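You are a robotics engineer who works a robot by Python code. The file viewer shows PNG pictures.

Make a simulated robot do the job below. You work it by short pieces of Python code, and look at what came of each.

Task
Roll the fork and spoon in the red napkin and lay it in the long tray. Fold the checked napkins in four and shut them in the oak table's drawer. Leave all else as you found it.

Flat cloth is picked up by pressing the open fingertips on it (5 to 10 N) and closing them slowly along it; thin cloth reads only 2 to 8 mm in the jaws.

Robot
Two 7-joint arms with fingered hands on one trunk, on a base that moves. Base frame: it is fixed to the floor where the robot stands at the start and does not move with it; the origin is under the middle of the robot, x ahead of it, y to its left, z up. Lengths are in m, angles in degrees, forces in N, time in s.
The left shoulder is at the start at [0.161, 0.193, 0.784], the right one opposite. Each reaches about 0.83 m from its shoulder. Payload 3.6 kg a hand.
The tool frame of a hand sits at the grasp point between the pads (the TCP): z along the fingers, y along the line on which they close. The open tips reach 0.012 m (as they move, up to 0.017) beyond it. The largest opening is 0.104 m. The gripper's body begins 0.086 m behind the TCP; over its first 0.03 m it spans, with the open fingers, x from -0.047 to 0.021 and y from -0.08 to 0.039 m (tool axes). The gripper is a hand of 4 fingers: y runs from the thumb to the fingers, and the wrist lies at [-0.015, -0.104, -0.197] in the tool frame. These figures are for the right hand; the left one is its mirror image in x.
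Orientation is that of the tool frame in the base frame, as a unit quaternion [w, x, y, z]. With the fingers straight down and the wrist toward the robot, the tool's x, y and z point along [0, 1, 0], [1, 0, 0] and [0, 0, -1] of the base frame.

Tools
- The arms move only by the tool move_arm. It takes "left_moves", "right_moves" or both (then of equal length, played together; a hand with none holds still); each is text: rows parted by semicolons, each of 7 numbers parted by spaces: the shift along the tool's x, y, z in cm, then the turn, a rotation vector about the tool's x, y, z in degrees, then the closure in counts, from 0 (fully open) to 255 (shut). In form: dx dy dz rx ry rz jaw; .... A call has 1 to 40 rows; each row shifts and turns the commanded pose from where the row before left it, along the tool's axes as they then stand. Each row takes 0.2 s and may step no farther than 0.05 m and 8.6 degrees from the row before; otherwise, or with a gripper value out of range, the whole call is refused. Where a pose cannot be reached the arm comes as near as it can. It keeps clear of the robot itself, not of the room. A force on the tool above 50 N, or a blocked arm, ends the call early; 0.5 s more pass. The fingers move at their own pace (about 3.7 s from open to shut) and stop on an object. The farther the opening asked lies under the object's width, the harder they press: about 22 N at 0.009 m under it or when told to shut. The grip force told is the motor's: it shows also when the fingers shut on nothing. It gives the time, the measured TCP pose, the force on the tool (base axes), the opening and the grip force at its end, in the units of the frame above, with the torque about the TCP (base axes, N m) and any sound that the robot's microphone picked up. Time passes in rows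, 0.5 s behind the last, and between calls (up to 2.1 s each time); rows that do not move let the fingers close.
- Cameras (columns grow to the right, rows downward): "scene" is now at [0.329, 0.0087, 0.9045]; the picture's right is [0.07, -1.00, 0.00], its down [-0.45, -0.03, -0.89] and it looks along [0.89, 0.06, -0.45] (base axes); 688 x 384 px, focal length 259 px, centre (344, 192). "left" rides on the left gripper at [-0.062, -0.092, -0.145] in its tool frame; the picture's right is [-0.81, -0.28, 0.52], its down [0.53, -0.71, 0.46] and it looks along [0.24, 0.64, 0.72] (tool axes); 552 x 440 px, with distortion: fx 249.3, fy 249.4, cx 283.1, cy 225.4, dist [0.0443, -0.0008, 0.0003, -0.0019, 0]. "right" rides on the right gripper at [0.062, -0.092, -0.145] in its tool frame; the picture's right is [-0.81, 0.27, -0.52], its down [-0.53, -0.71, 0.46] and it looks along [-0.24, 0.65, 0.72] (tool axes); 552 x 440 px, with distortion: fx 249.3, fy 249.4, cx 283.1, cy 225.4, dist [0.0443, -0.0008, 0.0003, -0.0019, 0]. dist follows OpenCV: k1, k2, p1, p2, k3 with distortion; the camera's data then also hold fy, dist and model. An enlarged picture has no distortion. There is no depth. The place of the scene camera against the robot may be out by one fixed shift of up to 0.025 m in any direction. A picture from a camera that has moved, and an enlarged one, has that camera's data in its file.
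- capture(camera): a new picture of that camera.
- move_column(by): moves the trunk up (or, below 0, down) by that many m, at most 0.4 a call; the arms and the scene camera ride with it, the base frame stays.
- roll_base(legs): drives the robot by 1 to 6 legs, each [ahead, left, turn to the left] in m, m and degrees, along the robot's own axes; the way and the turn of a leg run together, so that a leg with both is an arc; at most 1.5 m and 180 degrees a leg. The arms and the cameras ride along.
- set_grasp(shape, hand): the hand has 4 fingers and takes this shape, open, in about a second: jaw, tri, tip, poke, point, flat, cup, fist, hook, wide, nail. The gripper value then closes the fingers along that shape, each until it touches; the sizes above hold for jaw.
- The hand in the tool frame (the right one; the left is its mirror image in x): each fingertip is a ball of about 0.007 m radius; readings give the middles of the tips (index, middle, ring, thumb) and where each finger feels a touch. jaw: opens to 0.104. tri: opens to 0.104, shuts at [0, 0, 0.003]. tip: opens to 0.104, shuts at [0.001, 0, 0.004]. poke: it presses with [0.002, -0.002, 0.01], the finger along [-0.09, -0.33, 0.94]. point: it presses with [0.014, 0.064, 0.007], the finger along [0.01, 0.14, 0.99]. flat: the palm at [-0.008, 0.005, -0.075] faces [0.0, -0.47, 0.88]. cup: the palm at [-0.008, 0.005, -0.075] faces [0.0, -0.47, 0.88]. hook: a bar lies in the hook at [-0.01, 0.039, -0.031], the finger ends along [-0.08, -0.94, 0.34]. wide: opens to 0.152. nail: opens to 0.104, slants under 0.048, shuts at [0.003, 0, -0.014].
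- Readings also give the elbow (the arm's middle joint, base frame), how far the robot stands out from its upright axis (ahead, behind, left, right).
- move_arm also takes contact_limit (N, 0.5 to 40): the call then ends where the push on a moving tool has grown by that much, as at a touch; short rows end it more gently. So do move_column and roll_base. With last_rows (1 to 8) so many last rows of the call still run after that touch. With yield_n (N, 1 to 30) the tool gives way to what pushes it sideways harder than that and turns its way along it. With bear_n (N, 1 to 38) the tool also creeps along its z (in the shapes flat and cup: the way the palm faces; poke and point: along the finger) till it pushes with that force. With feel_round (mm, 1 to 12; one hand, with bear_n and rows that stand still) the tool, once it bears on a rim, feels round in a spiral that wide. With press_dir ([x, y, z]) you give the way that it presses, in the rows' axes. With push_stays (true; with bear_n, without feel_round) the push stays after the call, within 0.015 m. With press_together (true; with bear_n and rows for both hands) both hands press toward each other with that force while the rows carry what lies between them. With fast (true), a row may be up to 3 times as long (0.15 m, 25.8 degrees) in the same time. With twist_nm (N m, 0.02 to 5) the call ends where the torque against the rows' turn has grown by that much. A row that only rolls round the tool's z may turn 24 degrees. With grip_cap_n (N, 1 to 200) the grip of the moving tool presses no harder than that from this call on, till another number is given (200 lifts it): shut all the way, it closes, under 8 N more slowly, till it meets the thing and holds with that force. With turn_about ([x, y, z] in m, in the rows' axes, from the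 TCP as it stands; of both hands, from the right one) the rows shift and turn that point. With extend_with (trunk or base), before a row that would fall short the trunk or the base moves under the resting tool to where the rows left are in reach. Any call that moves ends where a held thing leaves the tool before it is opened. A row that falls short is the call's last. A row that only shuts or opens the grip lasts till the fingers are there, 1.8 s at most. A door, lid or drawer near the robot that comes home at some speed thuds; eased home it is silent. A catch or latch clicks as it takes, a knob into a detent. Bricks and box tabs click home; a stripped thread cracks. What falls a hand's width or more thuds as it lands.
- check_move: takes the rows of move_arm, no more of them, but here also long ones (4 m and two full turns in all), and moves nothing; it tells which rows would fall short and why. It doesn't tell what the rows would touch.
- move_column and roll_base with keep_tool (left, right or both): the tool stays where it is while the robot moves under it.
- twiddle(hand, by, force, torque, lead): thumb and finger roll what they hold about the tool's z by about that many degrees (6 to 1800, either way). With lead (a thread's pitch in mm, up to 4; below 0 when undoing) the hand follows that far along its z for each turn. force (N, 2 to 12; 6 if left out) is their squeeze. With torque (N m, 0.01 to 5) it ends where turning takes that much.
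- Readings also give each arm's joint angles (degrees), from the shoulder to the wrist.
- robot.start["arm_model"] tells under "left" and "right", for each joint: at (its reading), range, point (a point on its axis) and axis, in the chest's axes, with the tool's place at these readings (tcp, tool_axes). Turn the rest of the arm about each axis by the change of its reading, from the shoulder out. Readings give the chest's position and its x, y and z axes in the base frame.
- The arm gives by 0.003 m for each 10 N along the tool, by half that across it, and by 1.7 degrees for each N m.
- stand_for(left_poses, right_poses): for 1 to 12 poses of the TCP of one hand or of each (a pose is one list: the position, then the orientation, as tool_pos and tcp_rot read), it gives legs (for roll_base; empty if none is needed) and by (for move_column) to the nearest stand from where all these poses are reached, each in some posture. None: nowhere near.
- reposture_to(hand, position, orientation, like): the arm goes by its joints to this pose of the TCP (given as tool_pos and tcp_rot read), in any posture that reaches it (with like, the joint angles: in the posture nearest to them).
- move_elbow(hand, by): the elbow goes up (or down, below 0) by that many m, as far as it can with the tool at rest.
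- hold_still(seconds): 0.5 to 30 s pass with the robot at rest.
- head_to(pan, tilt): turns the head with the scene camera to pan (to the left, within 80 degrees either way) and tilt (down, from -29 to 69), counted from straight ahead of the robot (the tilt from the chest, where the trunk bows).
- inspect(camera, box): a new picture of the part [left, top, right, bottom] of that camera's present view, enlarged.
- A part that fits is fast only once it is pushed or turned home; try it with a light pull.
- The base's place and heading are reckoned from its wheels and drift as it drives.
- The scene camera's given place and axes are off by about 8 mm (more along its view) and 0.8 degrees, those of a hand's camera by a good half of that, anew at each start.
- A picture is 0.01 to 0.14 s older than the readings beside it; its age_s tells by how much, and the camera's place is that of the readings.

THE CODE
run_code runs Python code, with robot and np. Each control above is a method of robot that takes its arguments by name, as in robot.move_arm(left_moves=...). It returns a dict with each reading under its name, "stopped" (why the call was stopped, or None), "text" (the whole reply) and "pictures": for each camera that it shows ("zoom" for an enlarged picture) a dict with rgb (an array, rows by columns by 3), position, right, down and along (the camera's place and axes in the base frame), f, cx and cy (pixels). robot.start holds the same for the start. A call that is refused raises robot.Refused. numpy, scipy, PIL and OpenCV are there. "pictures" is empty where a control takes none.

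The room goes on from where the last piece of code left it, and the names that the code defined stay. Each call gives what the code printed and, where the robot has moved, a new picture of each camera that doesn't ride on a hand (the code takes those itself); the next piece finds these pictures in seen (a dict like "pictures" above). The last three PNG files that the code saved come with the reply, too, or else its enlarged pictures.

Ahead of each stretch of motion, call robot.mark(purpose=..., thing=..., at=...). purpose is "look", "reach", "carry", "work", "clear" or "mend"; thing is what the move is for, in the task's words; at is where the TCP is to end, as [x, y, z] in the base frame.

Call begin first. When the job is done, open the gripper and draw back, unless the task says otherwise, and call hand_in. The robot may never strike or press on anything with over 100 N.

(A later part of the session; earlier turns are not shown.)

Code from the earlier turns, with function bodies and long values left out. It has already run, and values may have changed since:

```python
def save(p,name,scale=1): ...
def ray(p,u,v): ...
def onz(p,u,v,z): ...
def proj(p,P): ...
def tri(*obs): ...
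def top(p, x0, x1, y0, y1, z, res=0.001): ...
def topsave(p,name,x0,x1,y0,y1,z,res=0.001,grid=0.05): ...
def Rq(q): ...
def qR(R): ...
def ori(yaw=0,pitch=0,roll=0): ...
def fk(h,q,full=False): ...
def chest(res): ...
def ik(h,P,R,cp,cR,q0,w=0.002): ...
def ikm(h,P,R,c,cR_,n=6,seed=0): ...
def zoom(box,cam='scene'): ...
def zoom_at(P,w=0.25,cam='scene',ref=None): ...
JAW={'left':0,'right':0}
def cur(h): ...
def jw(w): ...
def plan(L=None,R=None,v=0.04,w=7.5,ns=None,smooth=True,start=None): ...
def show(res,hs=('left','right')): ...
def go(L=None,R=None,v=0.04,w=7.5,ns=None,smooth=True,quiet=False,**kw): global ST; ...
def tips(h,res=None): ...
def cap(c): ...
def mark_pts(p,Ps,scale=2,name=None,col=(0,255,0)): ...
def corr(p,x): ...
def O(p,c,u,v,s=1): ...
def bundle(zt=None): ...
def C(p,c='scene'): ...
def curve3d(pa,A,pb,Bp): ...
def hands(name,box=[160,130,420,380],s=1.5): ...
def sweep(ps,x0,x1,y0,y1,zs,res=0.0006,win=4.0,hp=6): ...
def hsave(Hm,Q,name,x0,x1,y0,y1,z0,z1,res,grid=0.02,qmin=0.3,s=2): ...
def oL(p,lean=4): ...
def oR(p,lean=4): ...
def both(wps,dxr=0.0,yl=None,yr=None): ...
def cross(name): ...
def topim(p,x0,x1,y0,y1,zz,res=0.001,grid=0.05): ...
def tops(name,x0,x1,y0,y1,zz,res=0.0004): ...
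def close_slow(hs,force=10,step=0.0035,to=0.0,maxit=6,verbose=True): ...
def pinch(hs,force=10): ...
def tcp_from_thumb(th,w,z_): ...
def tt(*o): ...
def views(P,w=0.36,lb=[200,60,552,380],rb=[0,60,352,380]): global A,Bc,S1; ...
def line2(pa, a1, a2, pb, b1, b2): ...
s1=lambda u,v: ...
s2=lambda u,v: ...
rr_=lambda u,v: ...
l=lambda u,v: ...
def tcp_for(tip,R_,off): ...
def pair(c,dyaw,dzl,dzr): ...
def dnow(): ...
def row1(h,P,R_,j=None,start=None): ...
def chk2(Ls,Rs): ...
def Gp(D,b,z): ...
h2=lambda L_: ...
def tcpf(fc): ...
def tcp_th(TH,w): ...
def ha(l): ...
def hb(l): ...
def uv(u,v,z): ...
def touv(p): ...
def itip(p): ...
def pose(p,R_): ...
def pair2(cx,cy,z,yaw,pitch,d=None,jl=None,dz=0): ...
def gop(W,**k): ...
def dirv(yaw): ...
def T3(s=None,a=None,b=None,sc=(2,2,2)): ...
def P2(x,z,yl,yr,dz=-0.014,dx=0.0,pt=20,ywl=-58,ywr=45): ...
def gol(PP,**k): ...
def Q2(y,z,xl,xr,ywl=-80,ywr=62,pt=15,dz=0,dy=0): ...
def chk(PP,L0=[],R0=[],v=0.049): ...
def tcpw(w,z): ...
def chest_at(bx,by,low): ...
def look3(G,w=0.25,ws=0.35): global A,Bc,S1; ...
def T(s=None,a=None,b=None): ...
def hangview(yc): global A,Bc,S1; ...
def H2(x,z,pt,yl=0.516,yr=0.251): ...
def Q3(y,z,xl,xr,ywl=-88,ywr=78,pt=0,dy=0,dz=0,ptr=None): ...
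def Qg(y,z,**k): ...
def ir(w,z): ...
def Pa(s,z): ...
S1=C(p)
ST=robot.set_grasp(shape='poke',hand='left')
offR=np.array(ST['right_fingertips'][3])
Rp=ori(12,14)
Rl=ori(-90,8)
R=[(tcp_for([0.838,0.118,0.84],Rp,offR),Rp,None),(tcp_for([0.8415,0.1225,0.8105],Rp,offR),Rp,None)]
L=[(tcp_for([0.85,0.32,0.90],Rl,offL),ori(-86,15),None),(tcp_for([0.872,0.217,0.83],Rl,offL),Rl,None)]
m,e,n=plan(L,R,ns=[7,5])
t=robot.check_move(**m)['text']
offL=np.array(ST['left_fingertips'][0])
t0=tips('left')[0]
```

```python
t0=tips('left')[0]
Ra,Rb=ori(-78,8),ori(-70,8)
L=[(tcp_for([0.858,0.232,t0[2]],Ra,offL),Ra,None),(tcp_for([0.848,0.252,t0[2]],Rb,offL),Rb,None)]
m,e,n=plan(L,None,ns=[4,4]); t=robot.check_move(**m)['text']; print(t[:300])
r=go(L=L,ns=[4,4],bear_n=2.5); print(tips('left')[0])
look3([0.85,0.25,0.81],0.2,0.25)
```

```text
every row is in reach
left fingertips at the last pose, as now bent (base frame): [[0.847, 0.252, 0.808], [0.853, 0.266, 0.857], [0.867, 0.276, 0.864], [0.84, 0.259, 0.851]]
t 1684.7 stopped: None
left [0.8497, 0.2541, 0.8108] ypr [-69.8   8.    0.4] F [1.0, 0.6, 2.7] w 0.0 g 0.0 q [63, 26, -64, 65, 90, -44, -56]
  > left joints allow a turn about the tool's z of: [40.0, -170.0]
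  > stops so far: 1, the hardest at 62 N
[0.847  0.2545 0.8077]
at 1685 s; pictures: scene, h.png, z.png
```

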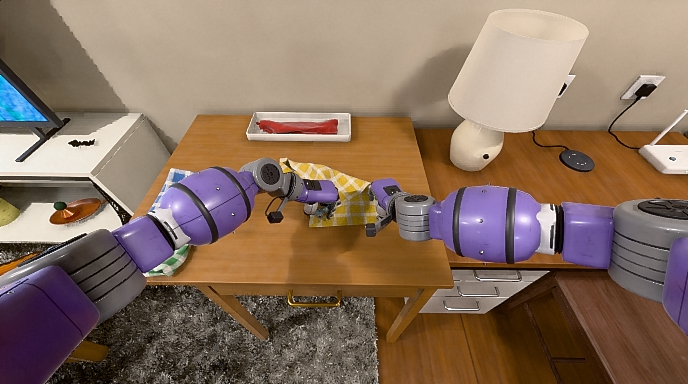

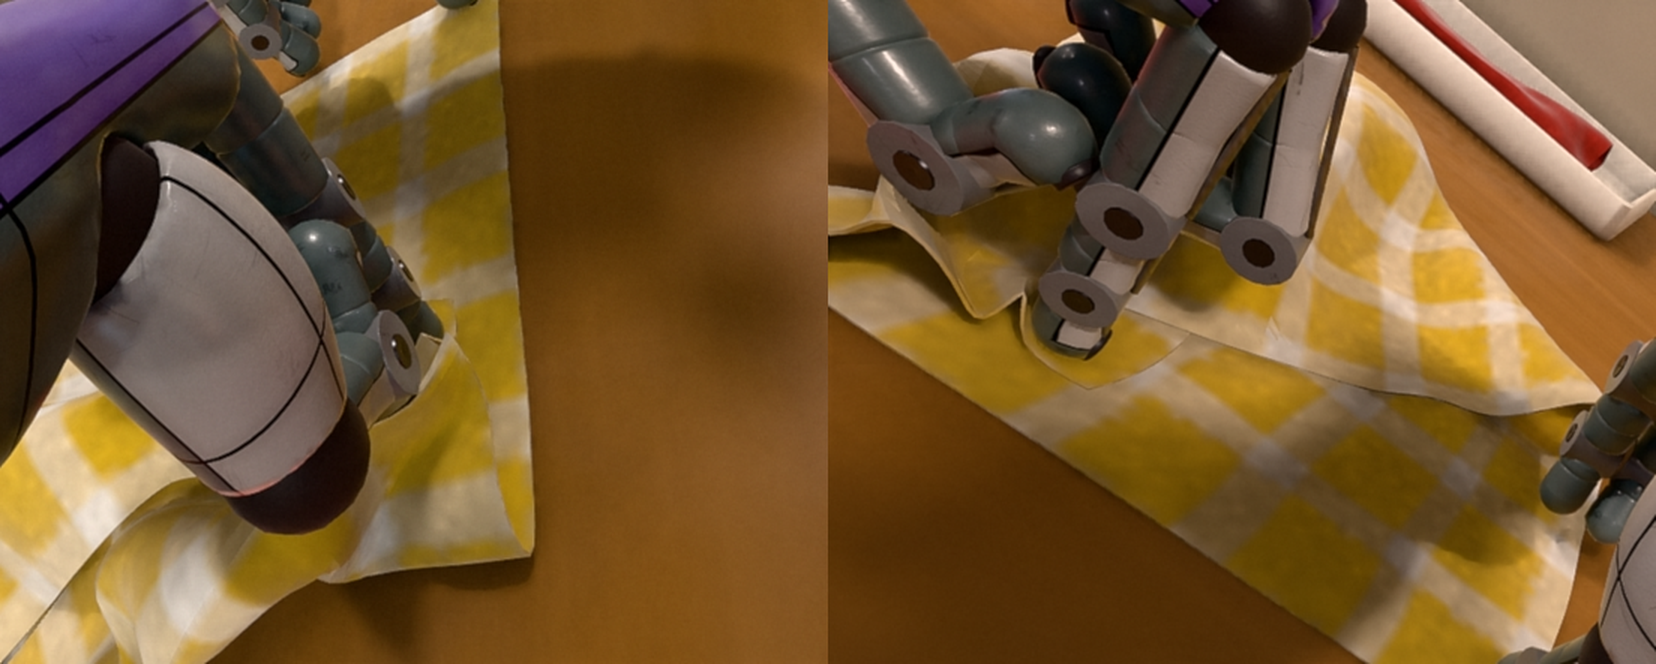

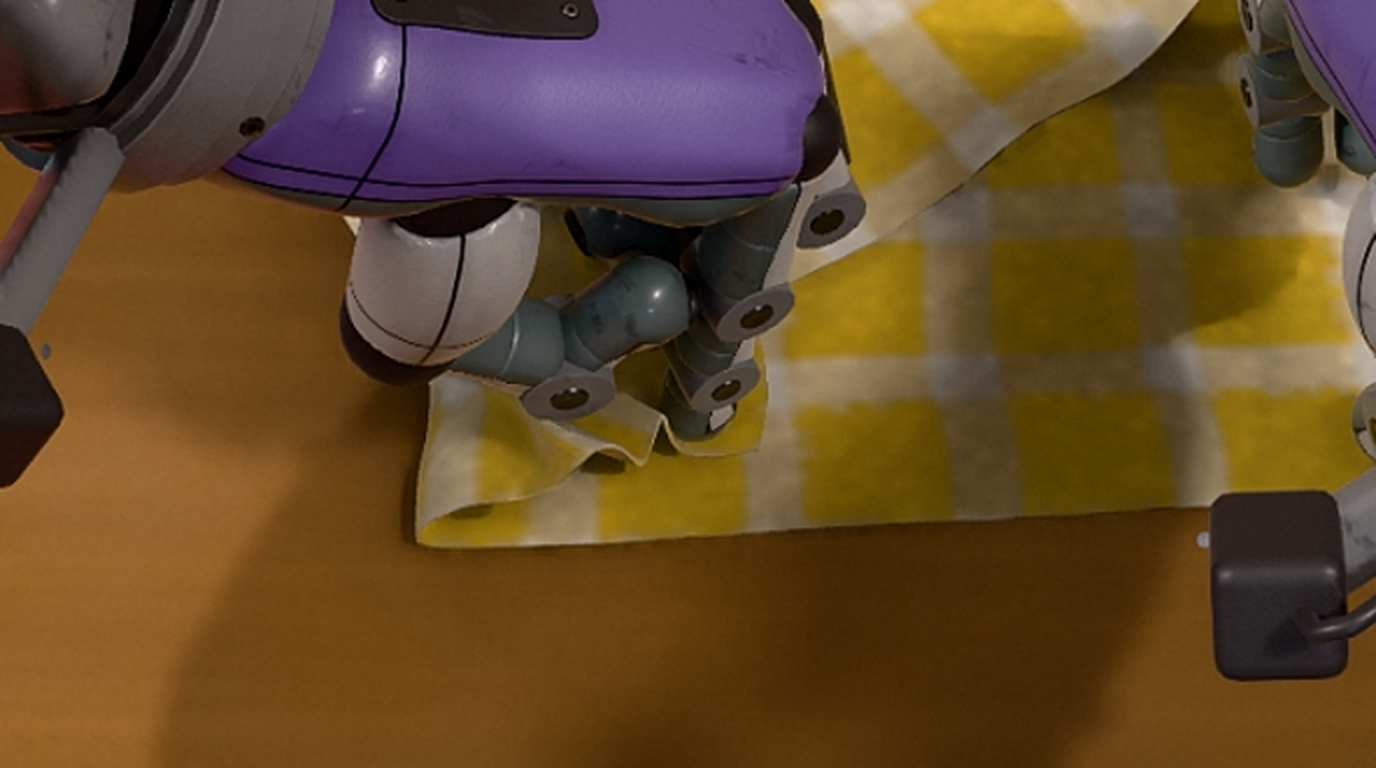

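```python
t0=tips('left')[0]
L=[(tcp_for([0.842,0.30,t0[2]],Rb,offL),Rb,None),(tcp_for([0.83,0.362,t0[2]],Rb,offL),Rb,None)]
robot.mark(purpose='work',thing='yellow checked napkin',at=list(L[-1][0]))
r=go(L=L,ns=[6,7],bear_n=2.5); print(tips('left')[0])
look3([0.85,0.33,0.81],0.25,0.35)
```

```text
t 1687.8 stopped: None
left [0.8326, 0.3626, 0.812] ypr [-70.3   7.9  -0.1] F [0.7, 0.2, 0.8] w 0.0 g 0.0 q [58, 37, -57, 67, 99, -51, -69]
  > right_touch: [-, -, -, [0.0038, -0.0327, 0.012]]
  > left joints allow a turn about the tool's z of: [50.0, -30.0]
  > stops so far: 1, the hardest at 62 N
[0.8301 0.3621 0.8089]
at 1688 s; pictures: scene, h.png, z.png
```

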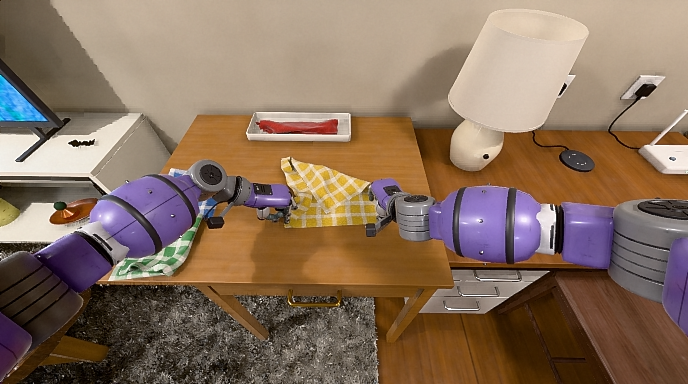

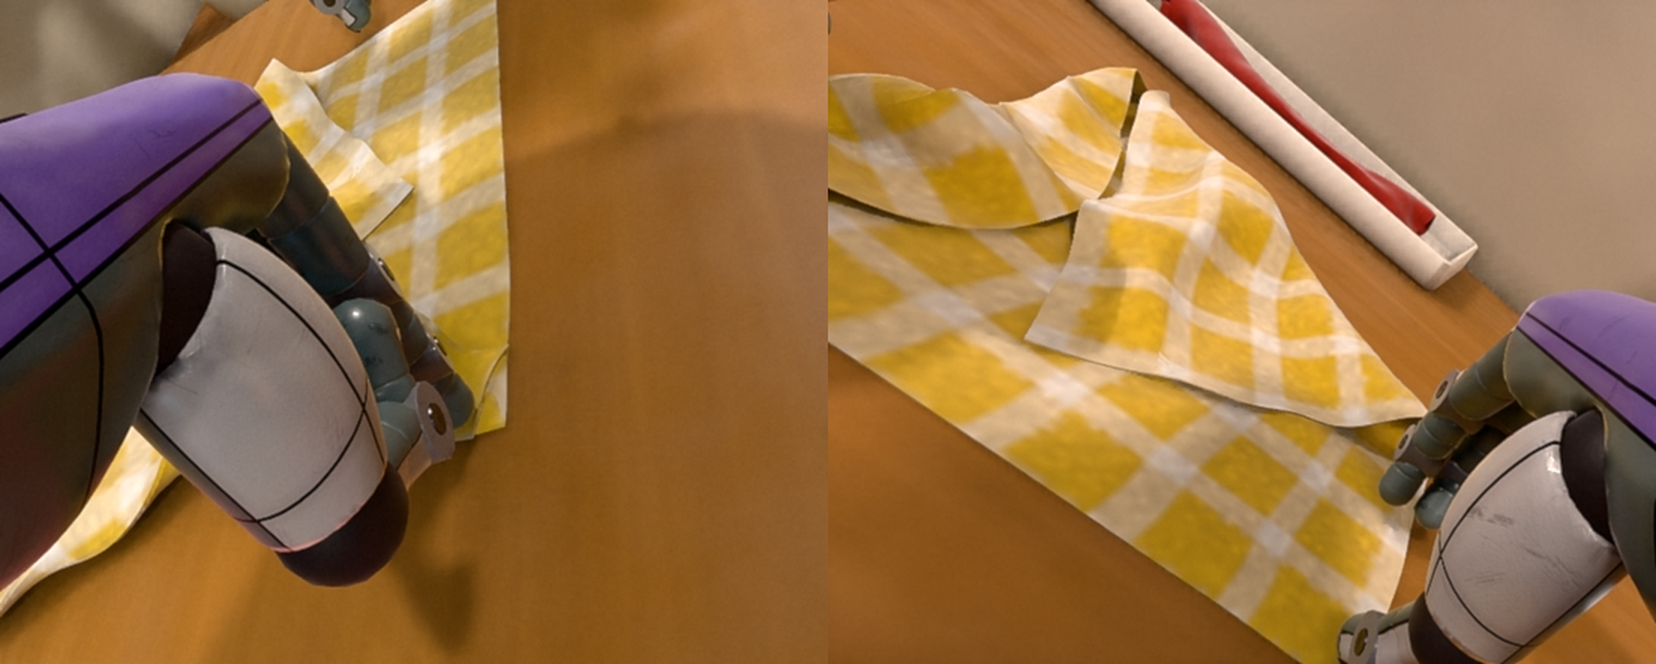

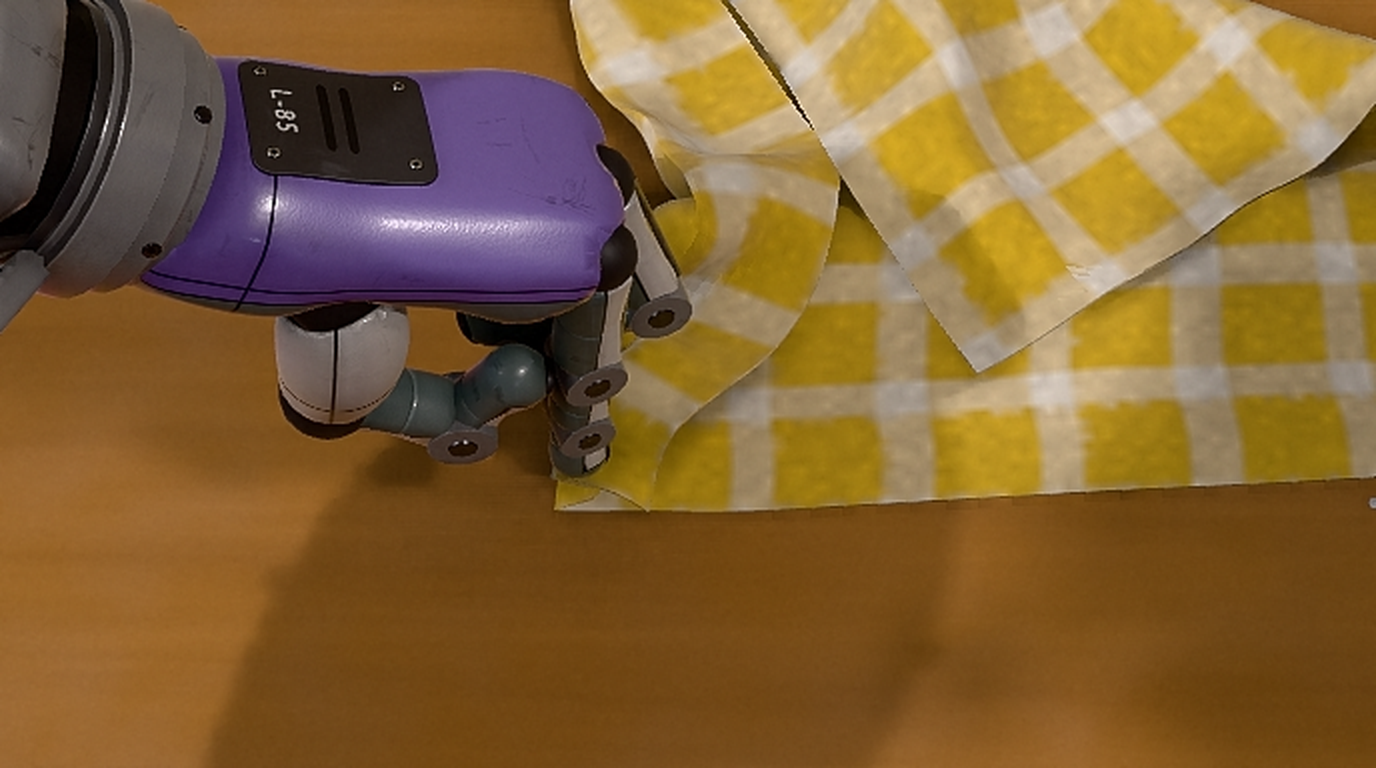

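```python
t0=tips('left')[0]
L=[(tcp_for([0.826,0.392,t0[2]],Rb,offL),Rb,None)]
r=go(L=L,ns=[5],bear_n=2); print(tips('left')[0])
robot.mark(purpose='clear',thing='yellow checked napkin',at=[0.81,0.44,0.88])
r=go(L=[(tcp_for([0.824,0.398,0.83],Rb,offL),Rb,None),([0.81,0.44,0.885],ori(-66,8),None)],ns=[2,3])
look3([0.86,0.35,0.81],0.25,0.35)
```

```text
t 1689.3 stopped: None
left [0.8289, 0.3938, 0.8102] ypr [-69.7   7.9  -0.2] F [0.0, -0.2, 2.8] w 0.0 g 0.0 q [56, 40, -54, 65, 101, -53, -73]
  > left_touch: [[-0.005, 0.0043, 0.0112], -, -, -]
  > left joints allow a turn about the tool's z of: [50.0, -30.0]
  > stops so far: 1, the hardest at 62 N
[0.8268 0.3928 0.8073]
t 1690.6 stopped: None
left [0.8093, 0.4393, 0.8845] ypr [-66.3   8.2   0.1] F [0.3, 0.2, 0.5] w 0.0 g 0.0 q [55, 53, -50, 82, 102, -54, -62]
  > left joints allow a turn about the tool's z of: [120.0, -150.0]
  > stops so far: 1, the hardest at 62 N
at 1691 s; pictures: scene, h.png, z.png
```

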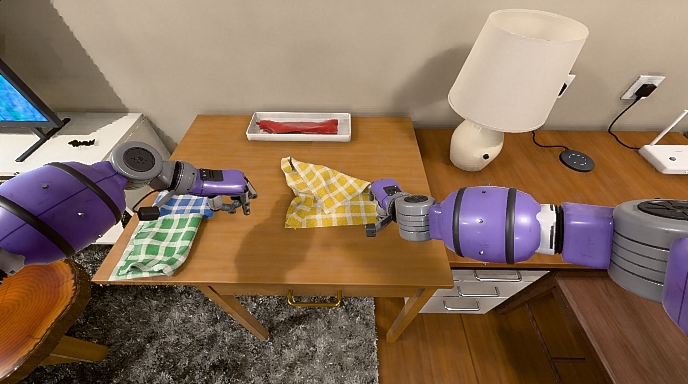

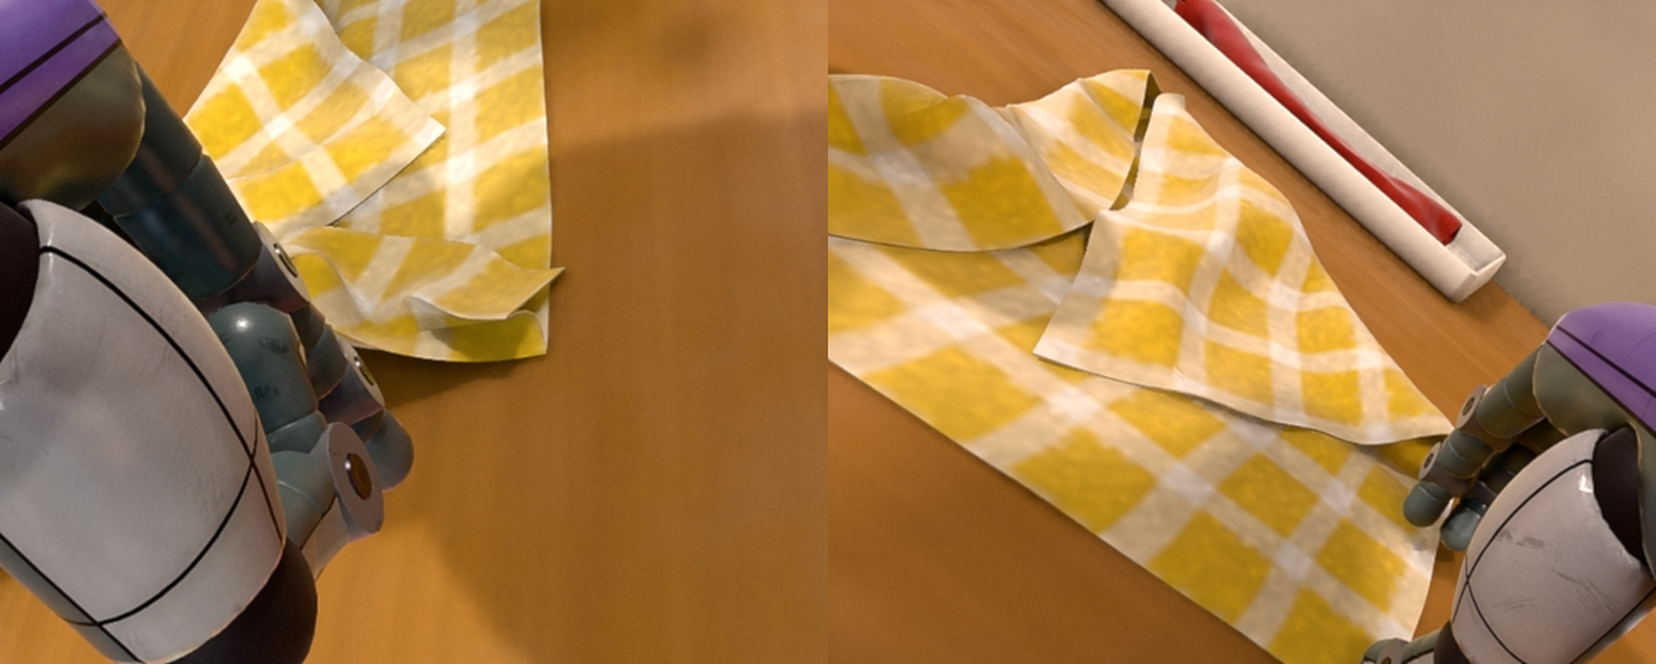

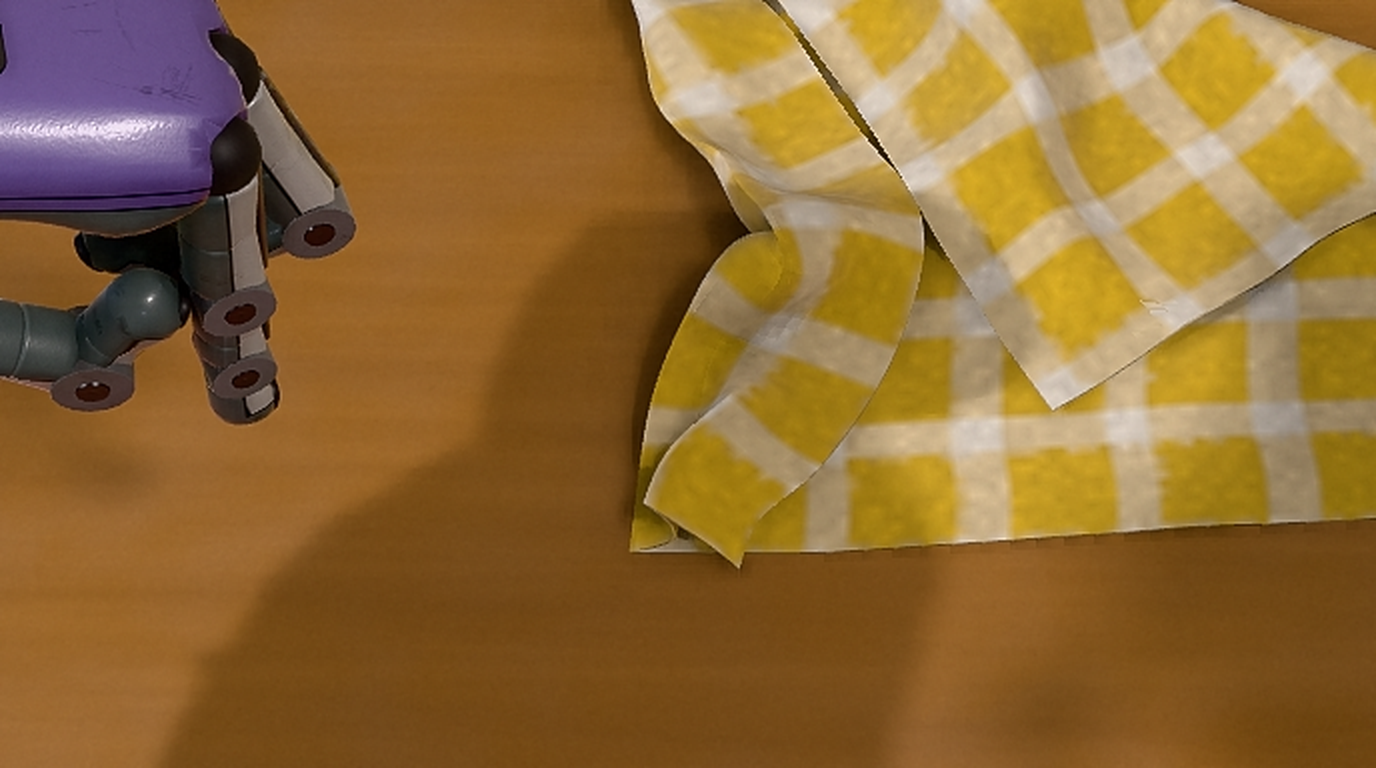

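```python
for nm,s,a in [('tip',(740,568),(564,268)),('s1',(812,477),(492,250)),('s2',(885,372),(428,236)),('s3',(922,222),(345,227)),('peak',(645,503),(512,318)),('F',(631,551),(547,354))]:
    print(nm,T(s=s,a=a))
print(T(s=(922,222),b=(1040,243)),T(s=(885,372),b=(912,247)))
topsave(S1,'t.png',0.78,1.0,0.22,0.44,0.81,res=0.0003,grid=0.02)
```

```text
tip ([0.8122, 0.3381, 0.801], [0.0003, 0.0003])
s1 ([0.8382, 0.323, 0.8012], [0.0007, 0.0007])
s2 ([0.8676, 0.307, 0.8012], [0.0039, 0.0039])
s3 ([0.9026, 0.2987, 0.8122], [0.0093, 0.0093])
peak ([0.8218, 0.3613, 0.8138], [0.0007, 0.0007])
F ([0.8169, 0.3662, 0.8005], [0.0, 0.0])
([0.9102, 0.3034, 0.8057], [0.0079, 0.0079]) ([0.8651, 0.3071, 0.8054], [0.0034, 0.0034])
at 1691 s; pictures: t.png
```

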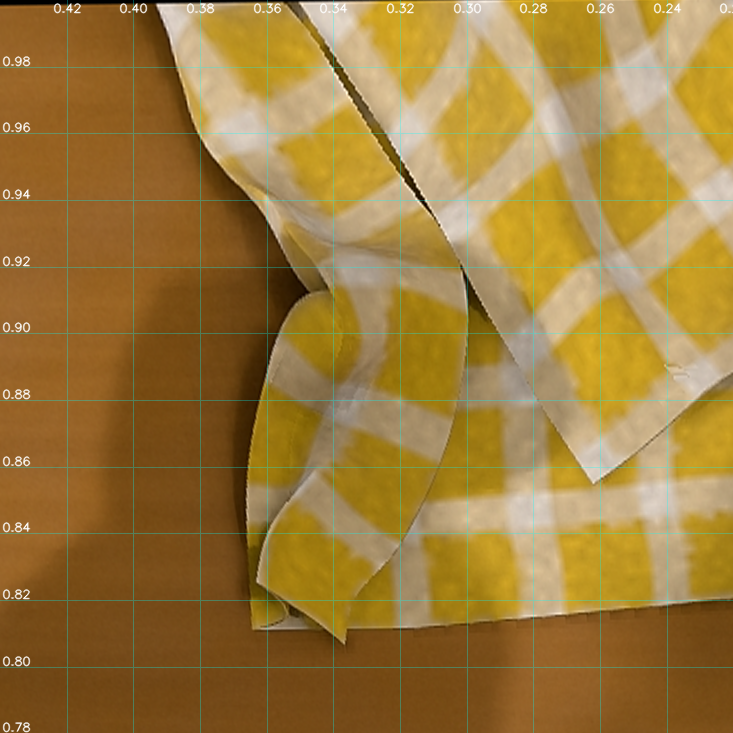

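```python
Rb=ori(-70,8)
robot.mark(purpose='work',thing='yellow checked napkin',at=[0.796,0.403,0.812])
r=go(L=[(tcp_for([0.816,0.345,0.84],Rb,offL),Rb,None),(tcp_for([0.8175,0.3425,0.811],Rb,offL),Rb,None)],ns=[4,3],quiet=True)
r=go(L=[(None,None)],ns=[5],bear_n=3,quiet=True); t0=tips('left')[0]; print(t0,ST['left_force'])
L=[(tcp_for([0.797,0.352,t0[2]],Rb,offL),Rb,None),(tcp_for([0.788,0.378,t0[2]],Rb,offL),Rb,None)]
r=go(L=L,ns=[4,4],bear_n=3); print(tips('left')[0])
look3([0.83,0.36,0.81],0.2,0.25)
```

```text
[0.818  0.3444 0.808 ] [-0.7, 1.0, 4.7]
t 1696.0 stopped: None
left [0.7907, 0.3795, 0.8109] ypr [-70.    7.7   0. ] F [0.5, 0.4, 0.8] w 0.0 g 0.1 q [51, 45, -54, 79, 97, -48, -65]
  > left joints allow a turn about the tool's z of: [120.0, -20.0]
  > stops so far: 1, the hardest at 62 N
[0.7878 0.3789 0.808 ]
at 1696 s; pictures: scene, h.png, z.png
```

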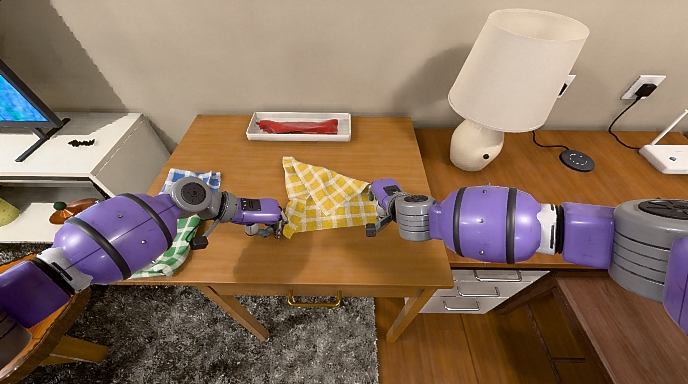

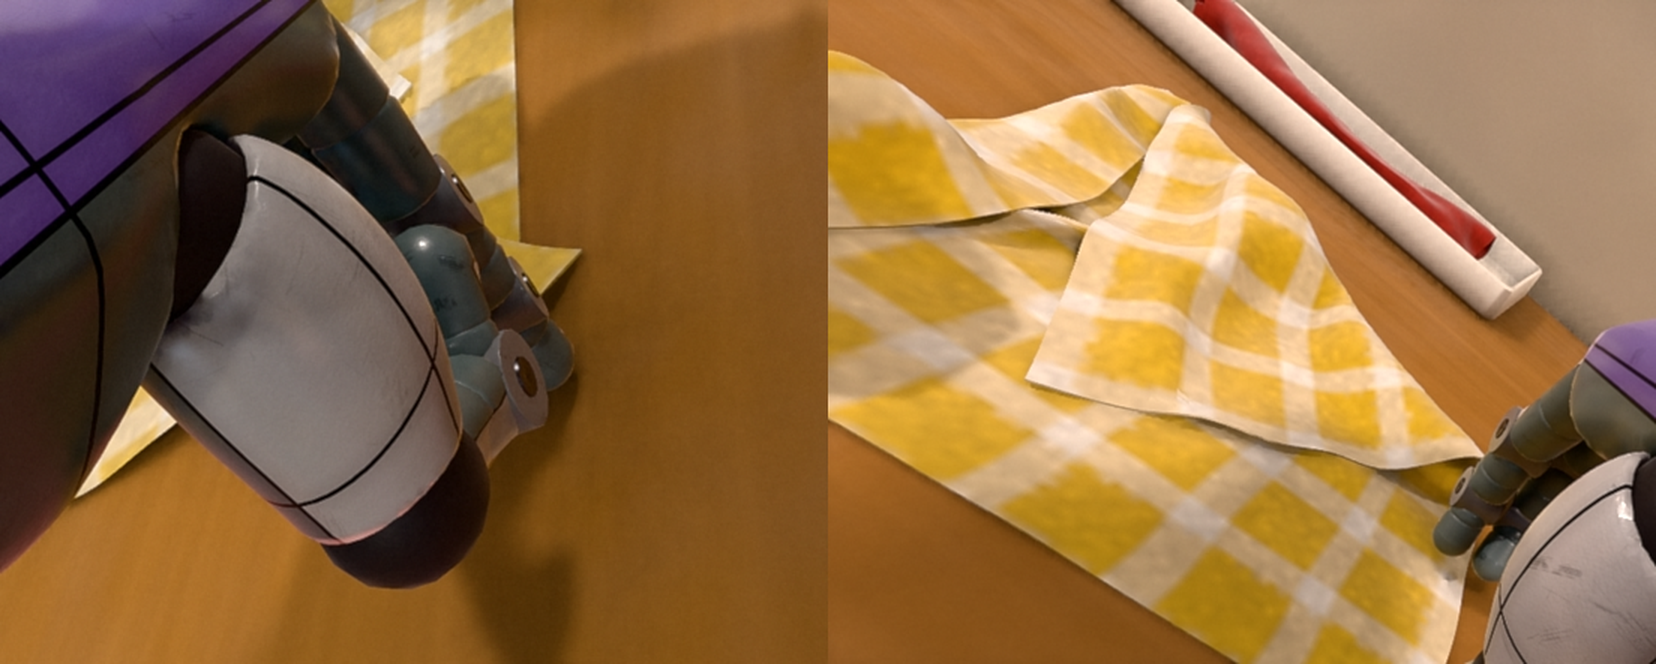

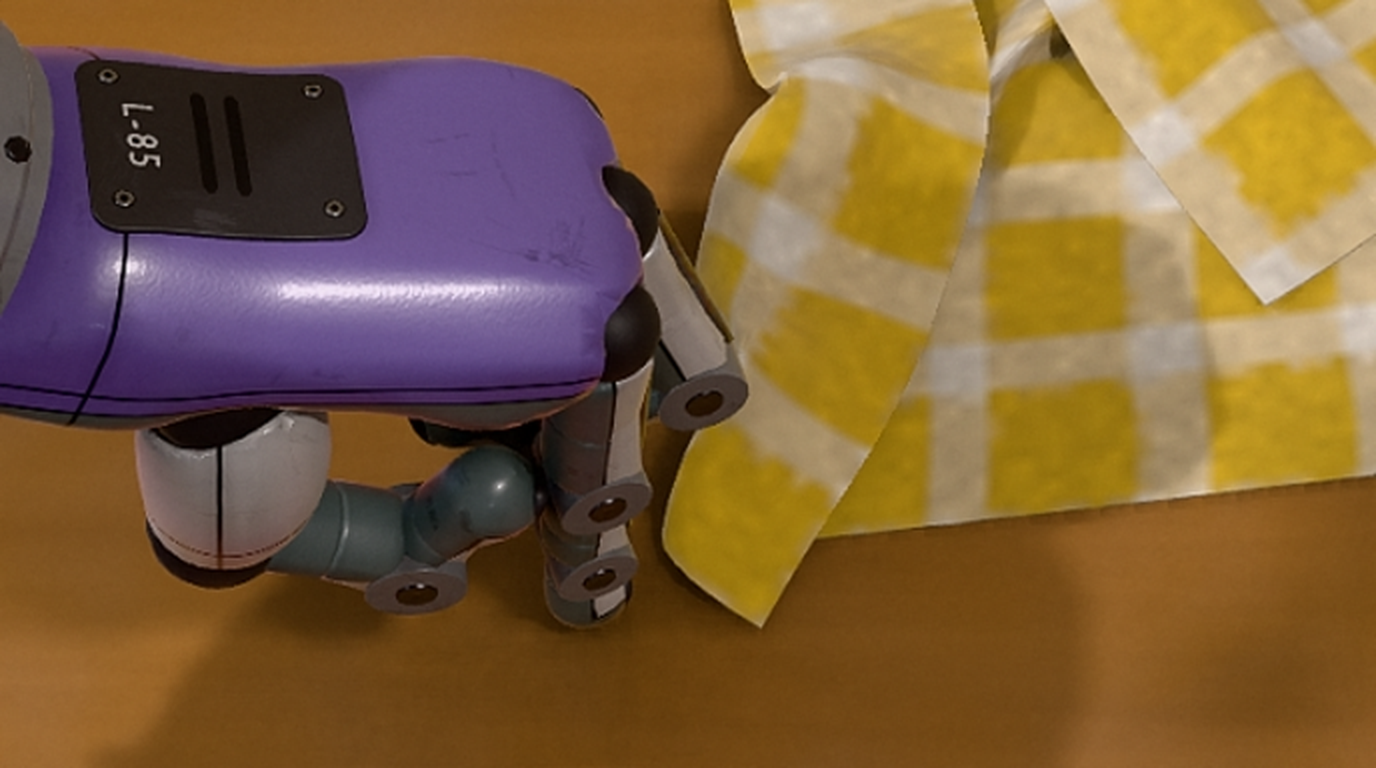

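```python
print('tip',T(s=(762,628),a=(581,249)))
Rc=ori(-75,-18)
L=[(tcp_for([0.785,0.37,0.838],Rb,offL),ori(-72,0),None),(tcp_for([0.792,0.328,0.832],Rc,offL),Rc,None),(tcp_for([0.795,0.326,0.81],Rc,offL),Rc,None)]
m,e,n=plan(L,None,ns=[2,3,3]); t=robot.check_move(**m)['text']; print(t[:300])
if 'every row' in t[:30]:
    robot.mark(purpose='work',thing='yellow checked napkin',at=[0.81,0.42,0.815])
    r=go(L=L,ns=[2,3,3]); print(tips('left')[0])
    look3([0.82,0.345,0.805],0.16,0.2)
```

```text
tip ([0.7849, 0.3486, 0.801], [0.0001, 0.0001])
every row is in reach
left fingertips at the last pose, as now bent (base frame): [[0.794, 0.326, 0.811], [0.809, 0.317, 0.859], [0.824, 0.322, 0.868], [0.794, 0.315, 0.854]]
t 1698.1 stopped: None
left [0.798, 0.3253, 0.8132] ypr [-75.1 -17.6  -0.1] F [0.2, 0.3, 0.8] w 0.0 g 0.0 q [66, 31, -69, 77, 69, -65, -37]
  > left joints allow a turn about the tool's z of: [60.0, -120.0]
  > stops so far: 1, the hardest at 62 N
[0.7948 0.3261 0.8108]
at 1698 s; pictures: scene, h.png, z.png
```

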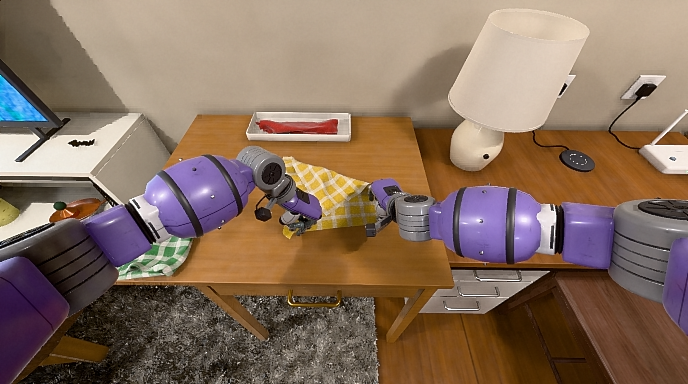

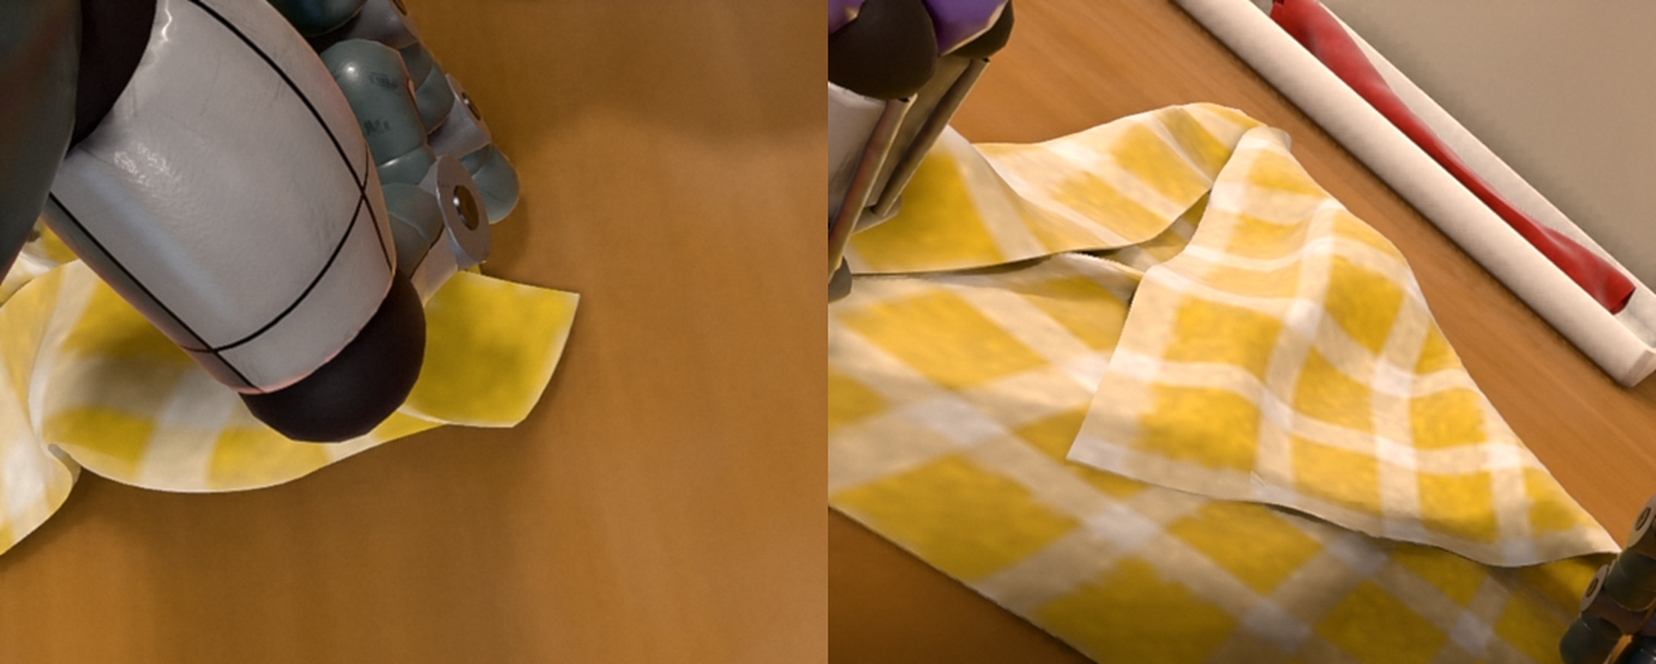

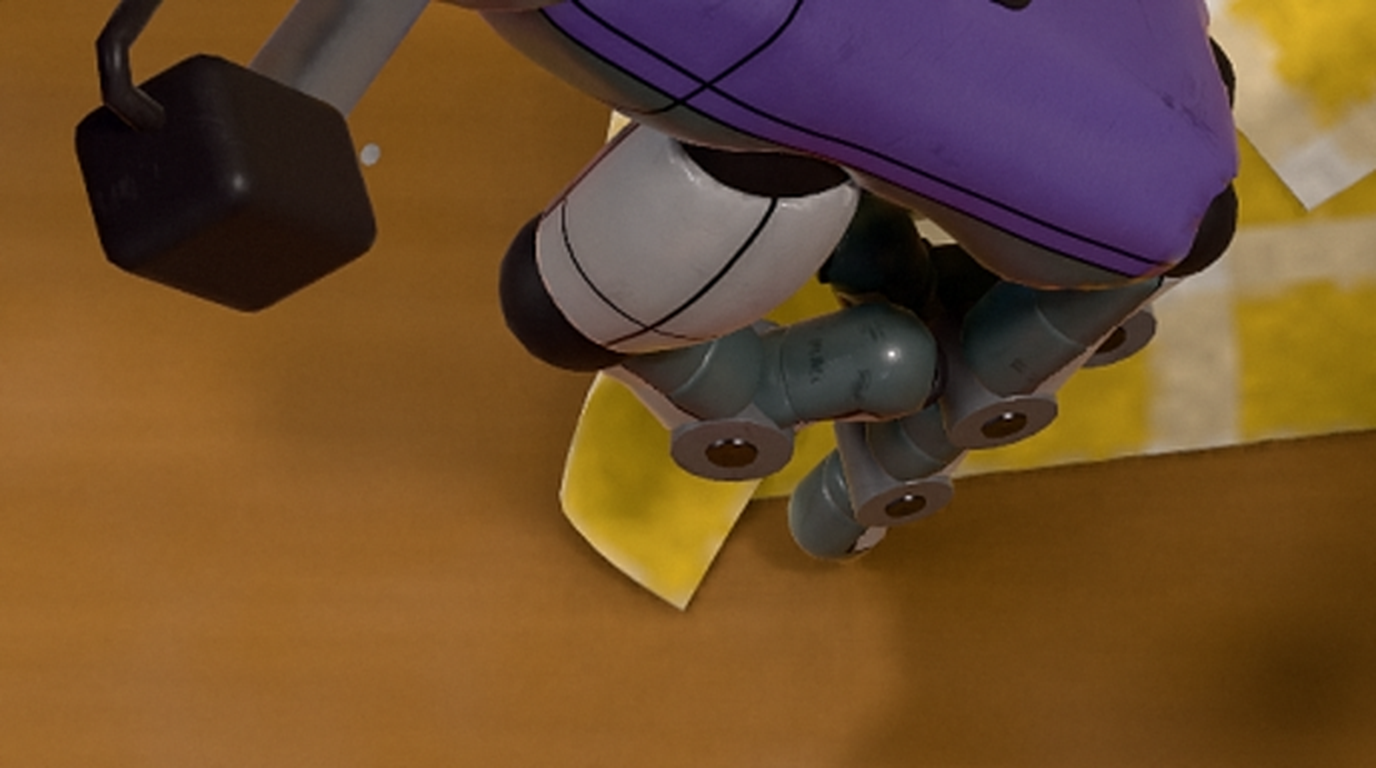

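```python
r=go(L=[(None,None)],ns=[6],bear_n=2.5,quiet=True); t0=tips('left')[0]; print(t0,ST['left_force'])
L=[(tcp_for([0.797,0.345,t0[2]],Rc,offL),Rc,None),(tcp_for([0.802,0.368,t0[2]+0.001],Rc,offL),Rc,None)]
r=go(L=L,ns=[4,4]); print(tips('left')[0])
look3([0.82,0.36,0.805],0.16,0.2)
```

```text
[0.7946 0.3291 0.8077] [0.3, 0.4, 3.2]
t 1701.8 stopped: None
left [0.8048, 0.3679, 0.8117] ypr [-75.  -18.2   0.1] F [0.4, -1.0, 3.8] w 0.0 g 0.1 q [66, 34, -68, 75, 72, -65, -42]
  > left_touch: [[-0.0048, 0.0043, 0.0105], -, -, -]
  > right_touch: [-, -, -, [0.0038, -0.0318, 0.0117]]
  > left joints allow a turn about the tool's z of: [50.0, -180.0]
  > stops so far: 1, the hardest at 62 N
[0.8025 0.3669 0.8089]
at 1702 s; pictures: scene, h.png, z.png
```

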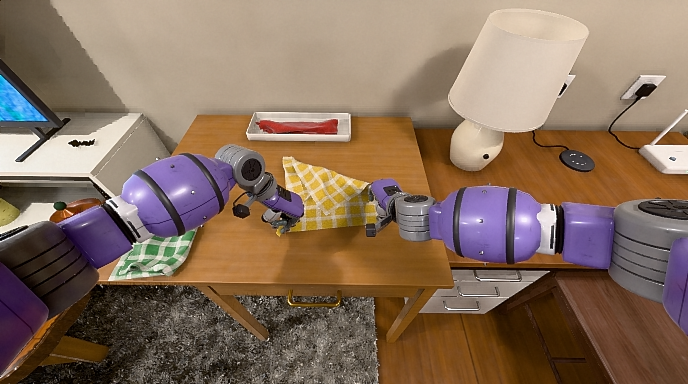

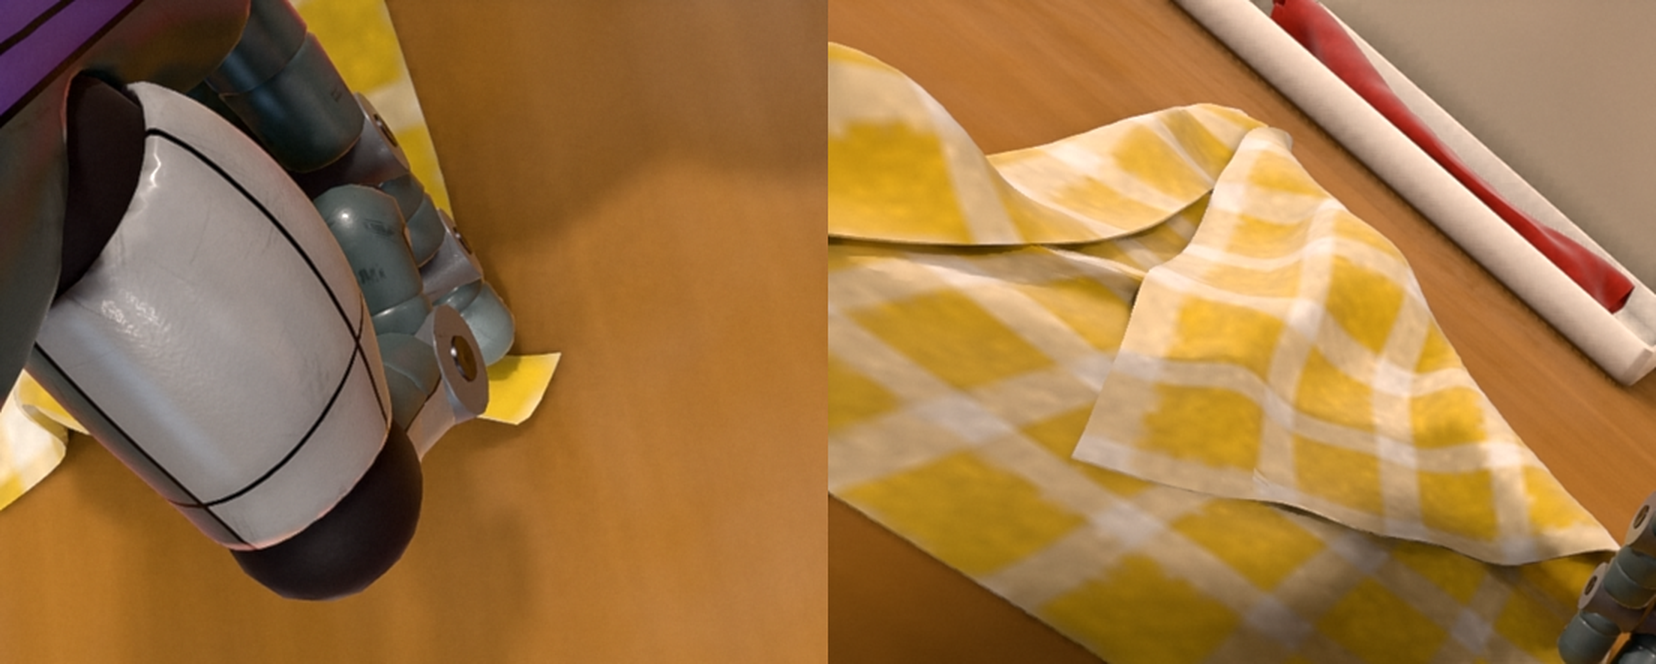

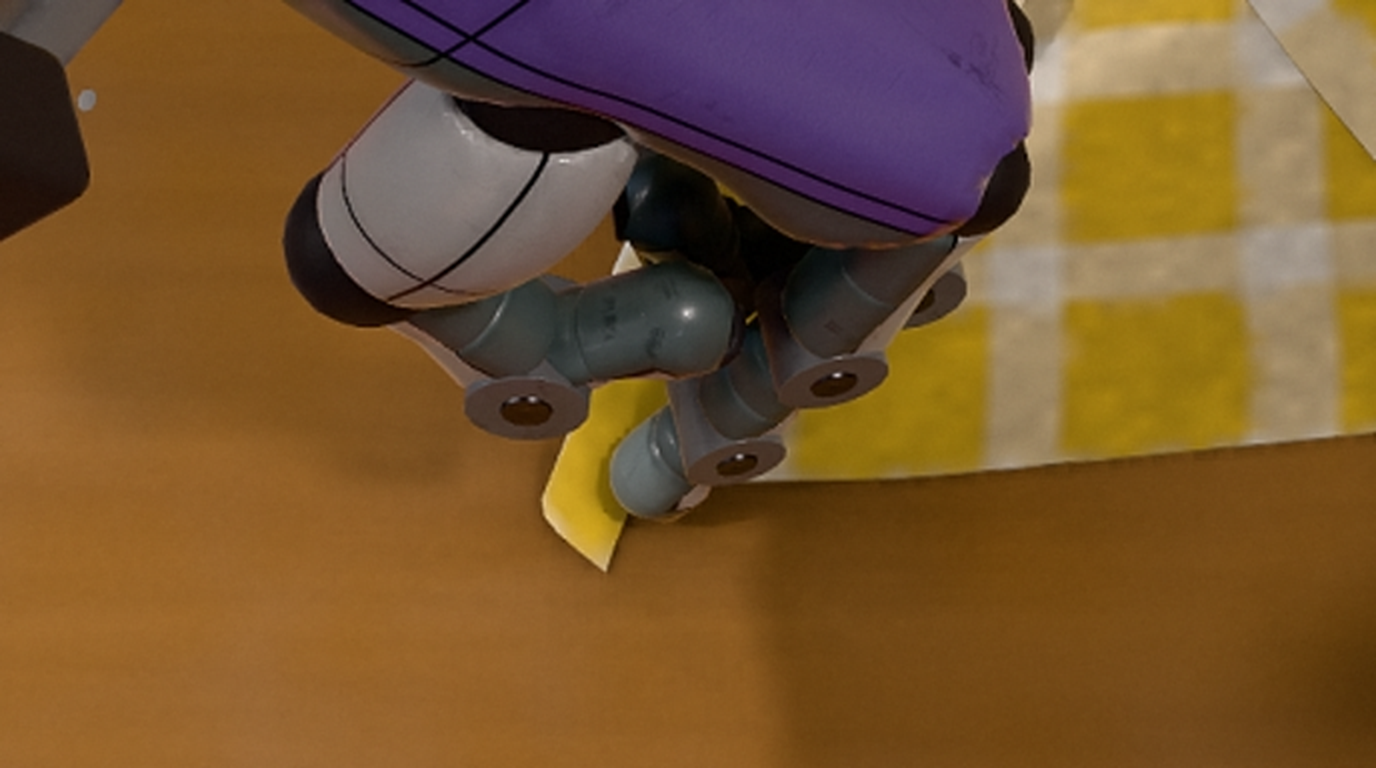

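```python
t0=tips('left')[0]
L=[(tcp_for([0.81,0.395,0.8085],Rc,offL),Rc,None),(tcp_for([0.816,0.425,0.809],Rc,offL),Rc,None),(tcp_for([0.816,0.45,0.83],ori(-72,-10),offL),ori(-72,-10),None),([0.80,0.47,0.885],ori(-62,6),None)]
r=go(L=L,ns=[5,5,3,3]); print(tips('left')[0])
look3([0.85,0.37,0.805],0.22,0.3)
```

```text
t 1706.0 stopped: None
left [0.7996, 0.4702, 0.8843] ypr [-61.9   5.9   0.2] F [0.2, 0.6, 0.6] w 0.0 g 0.2 q [52, 58, -49, 85, 101, -52, -59]
  > left joints allow a turn about the tool's z of: [130.0, -200.0]
  > stops so far: 1, the hardest at 62 N
[0.797  0.4675 0.8807]
at 1706 s; pictures: scene, h.png, z.png
```

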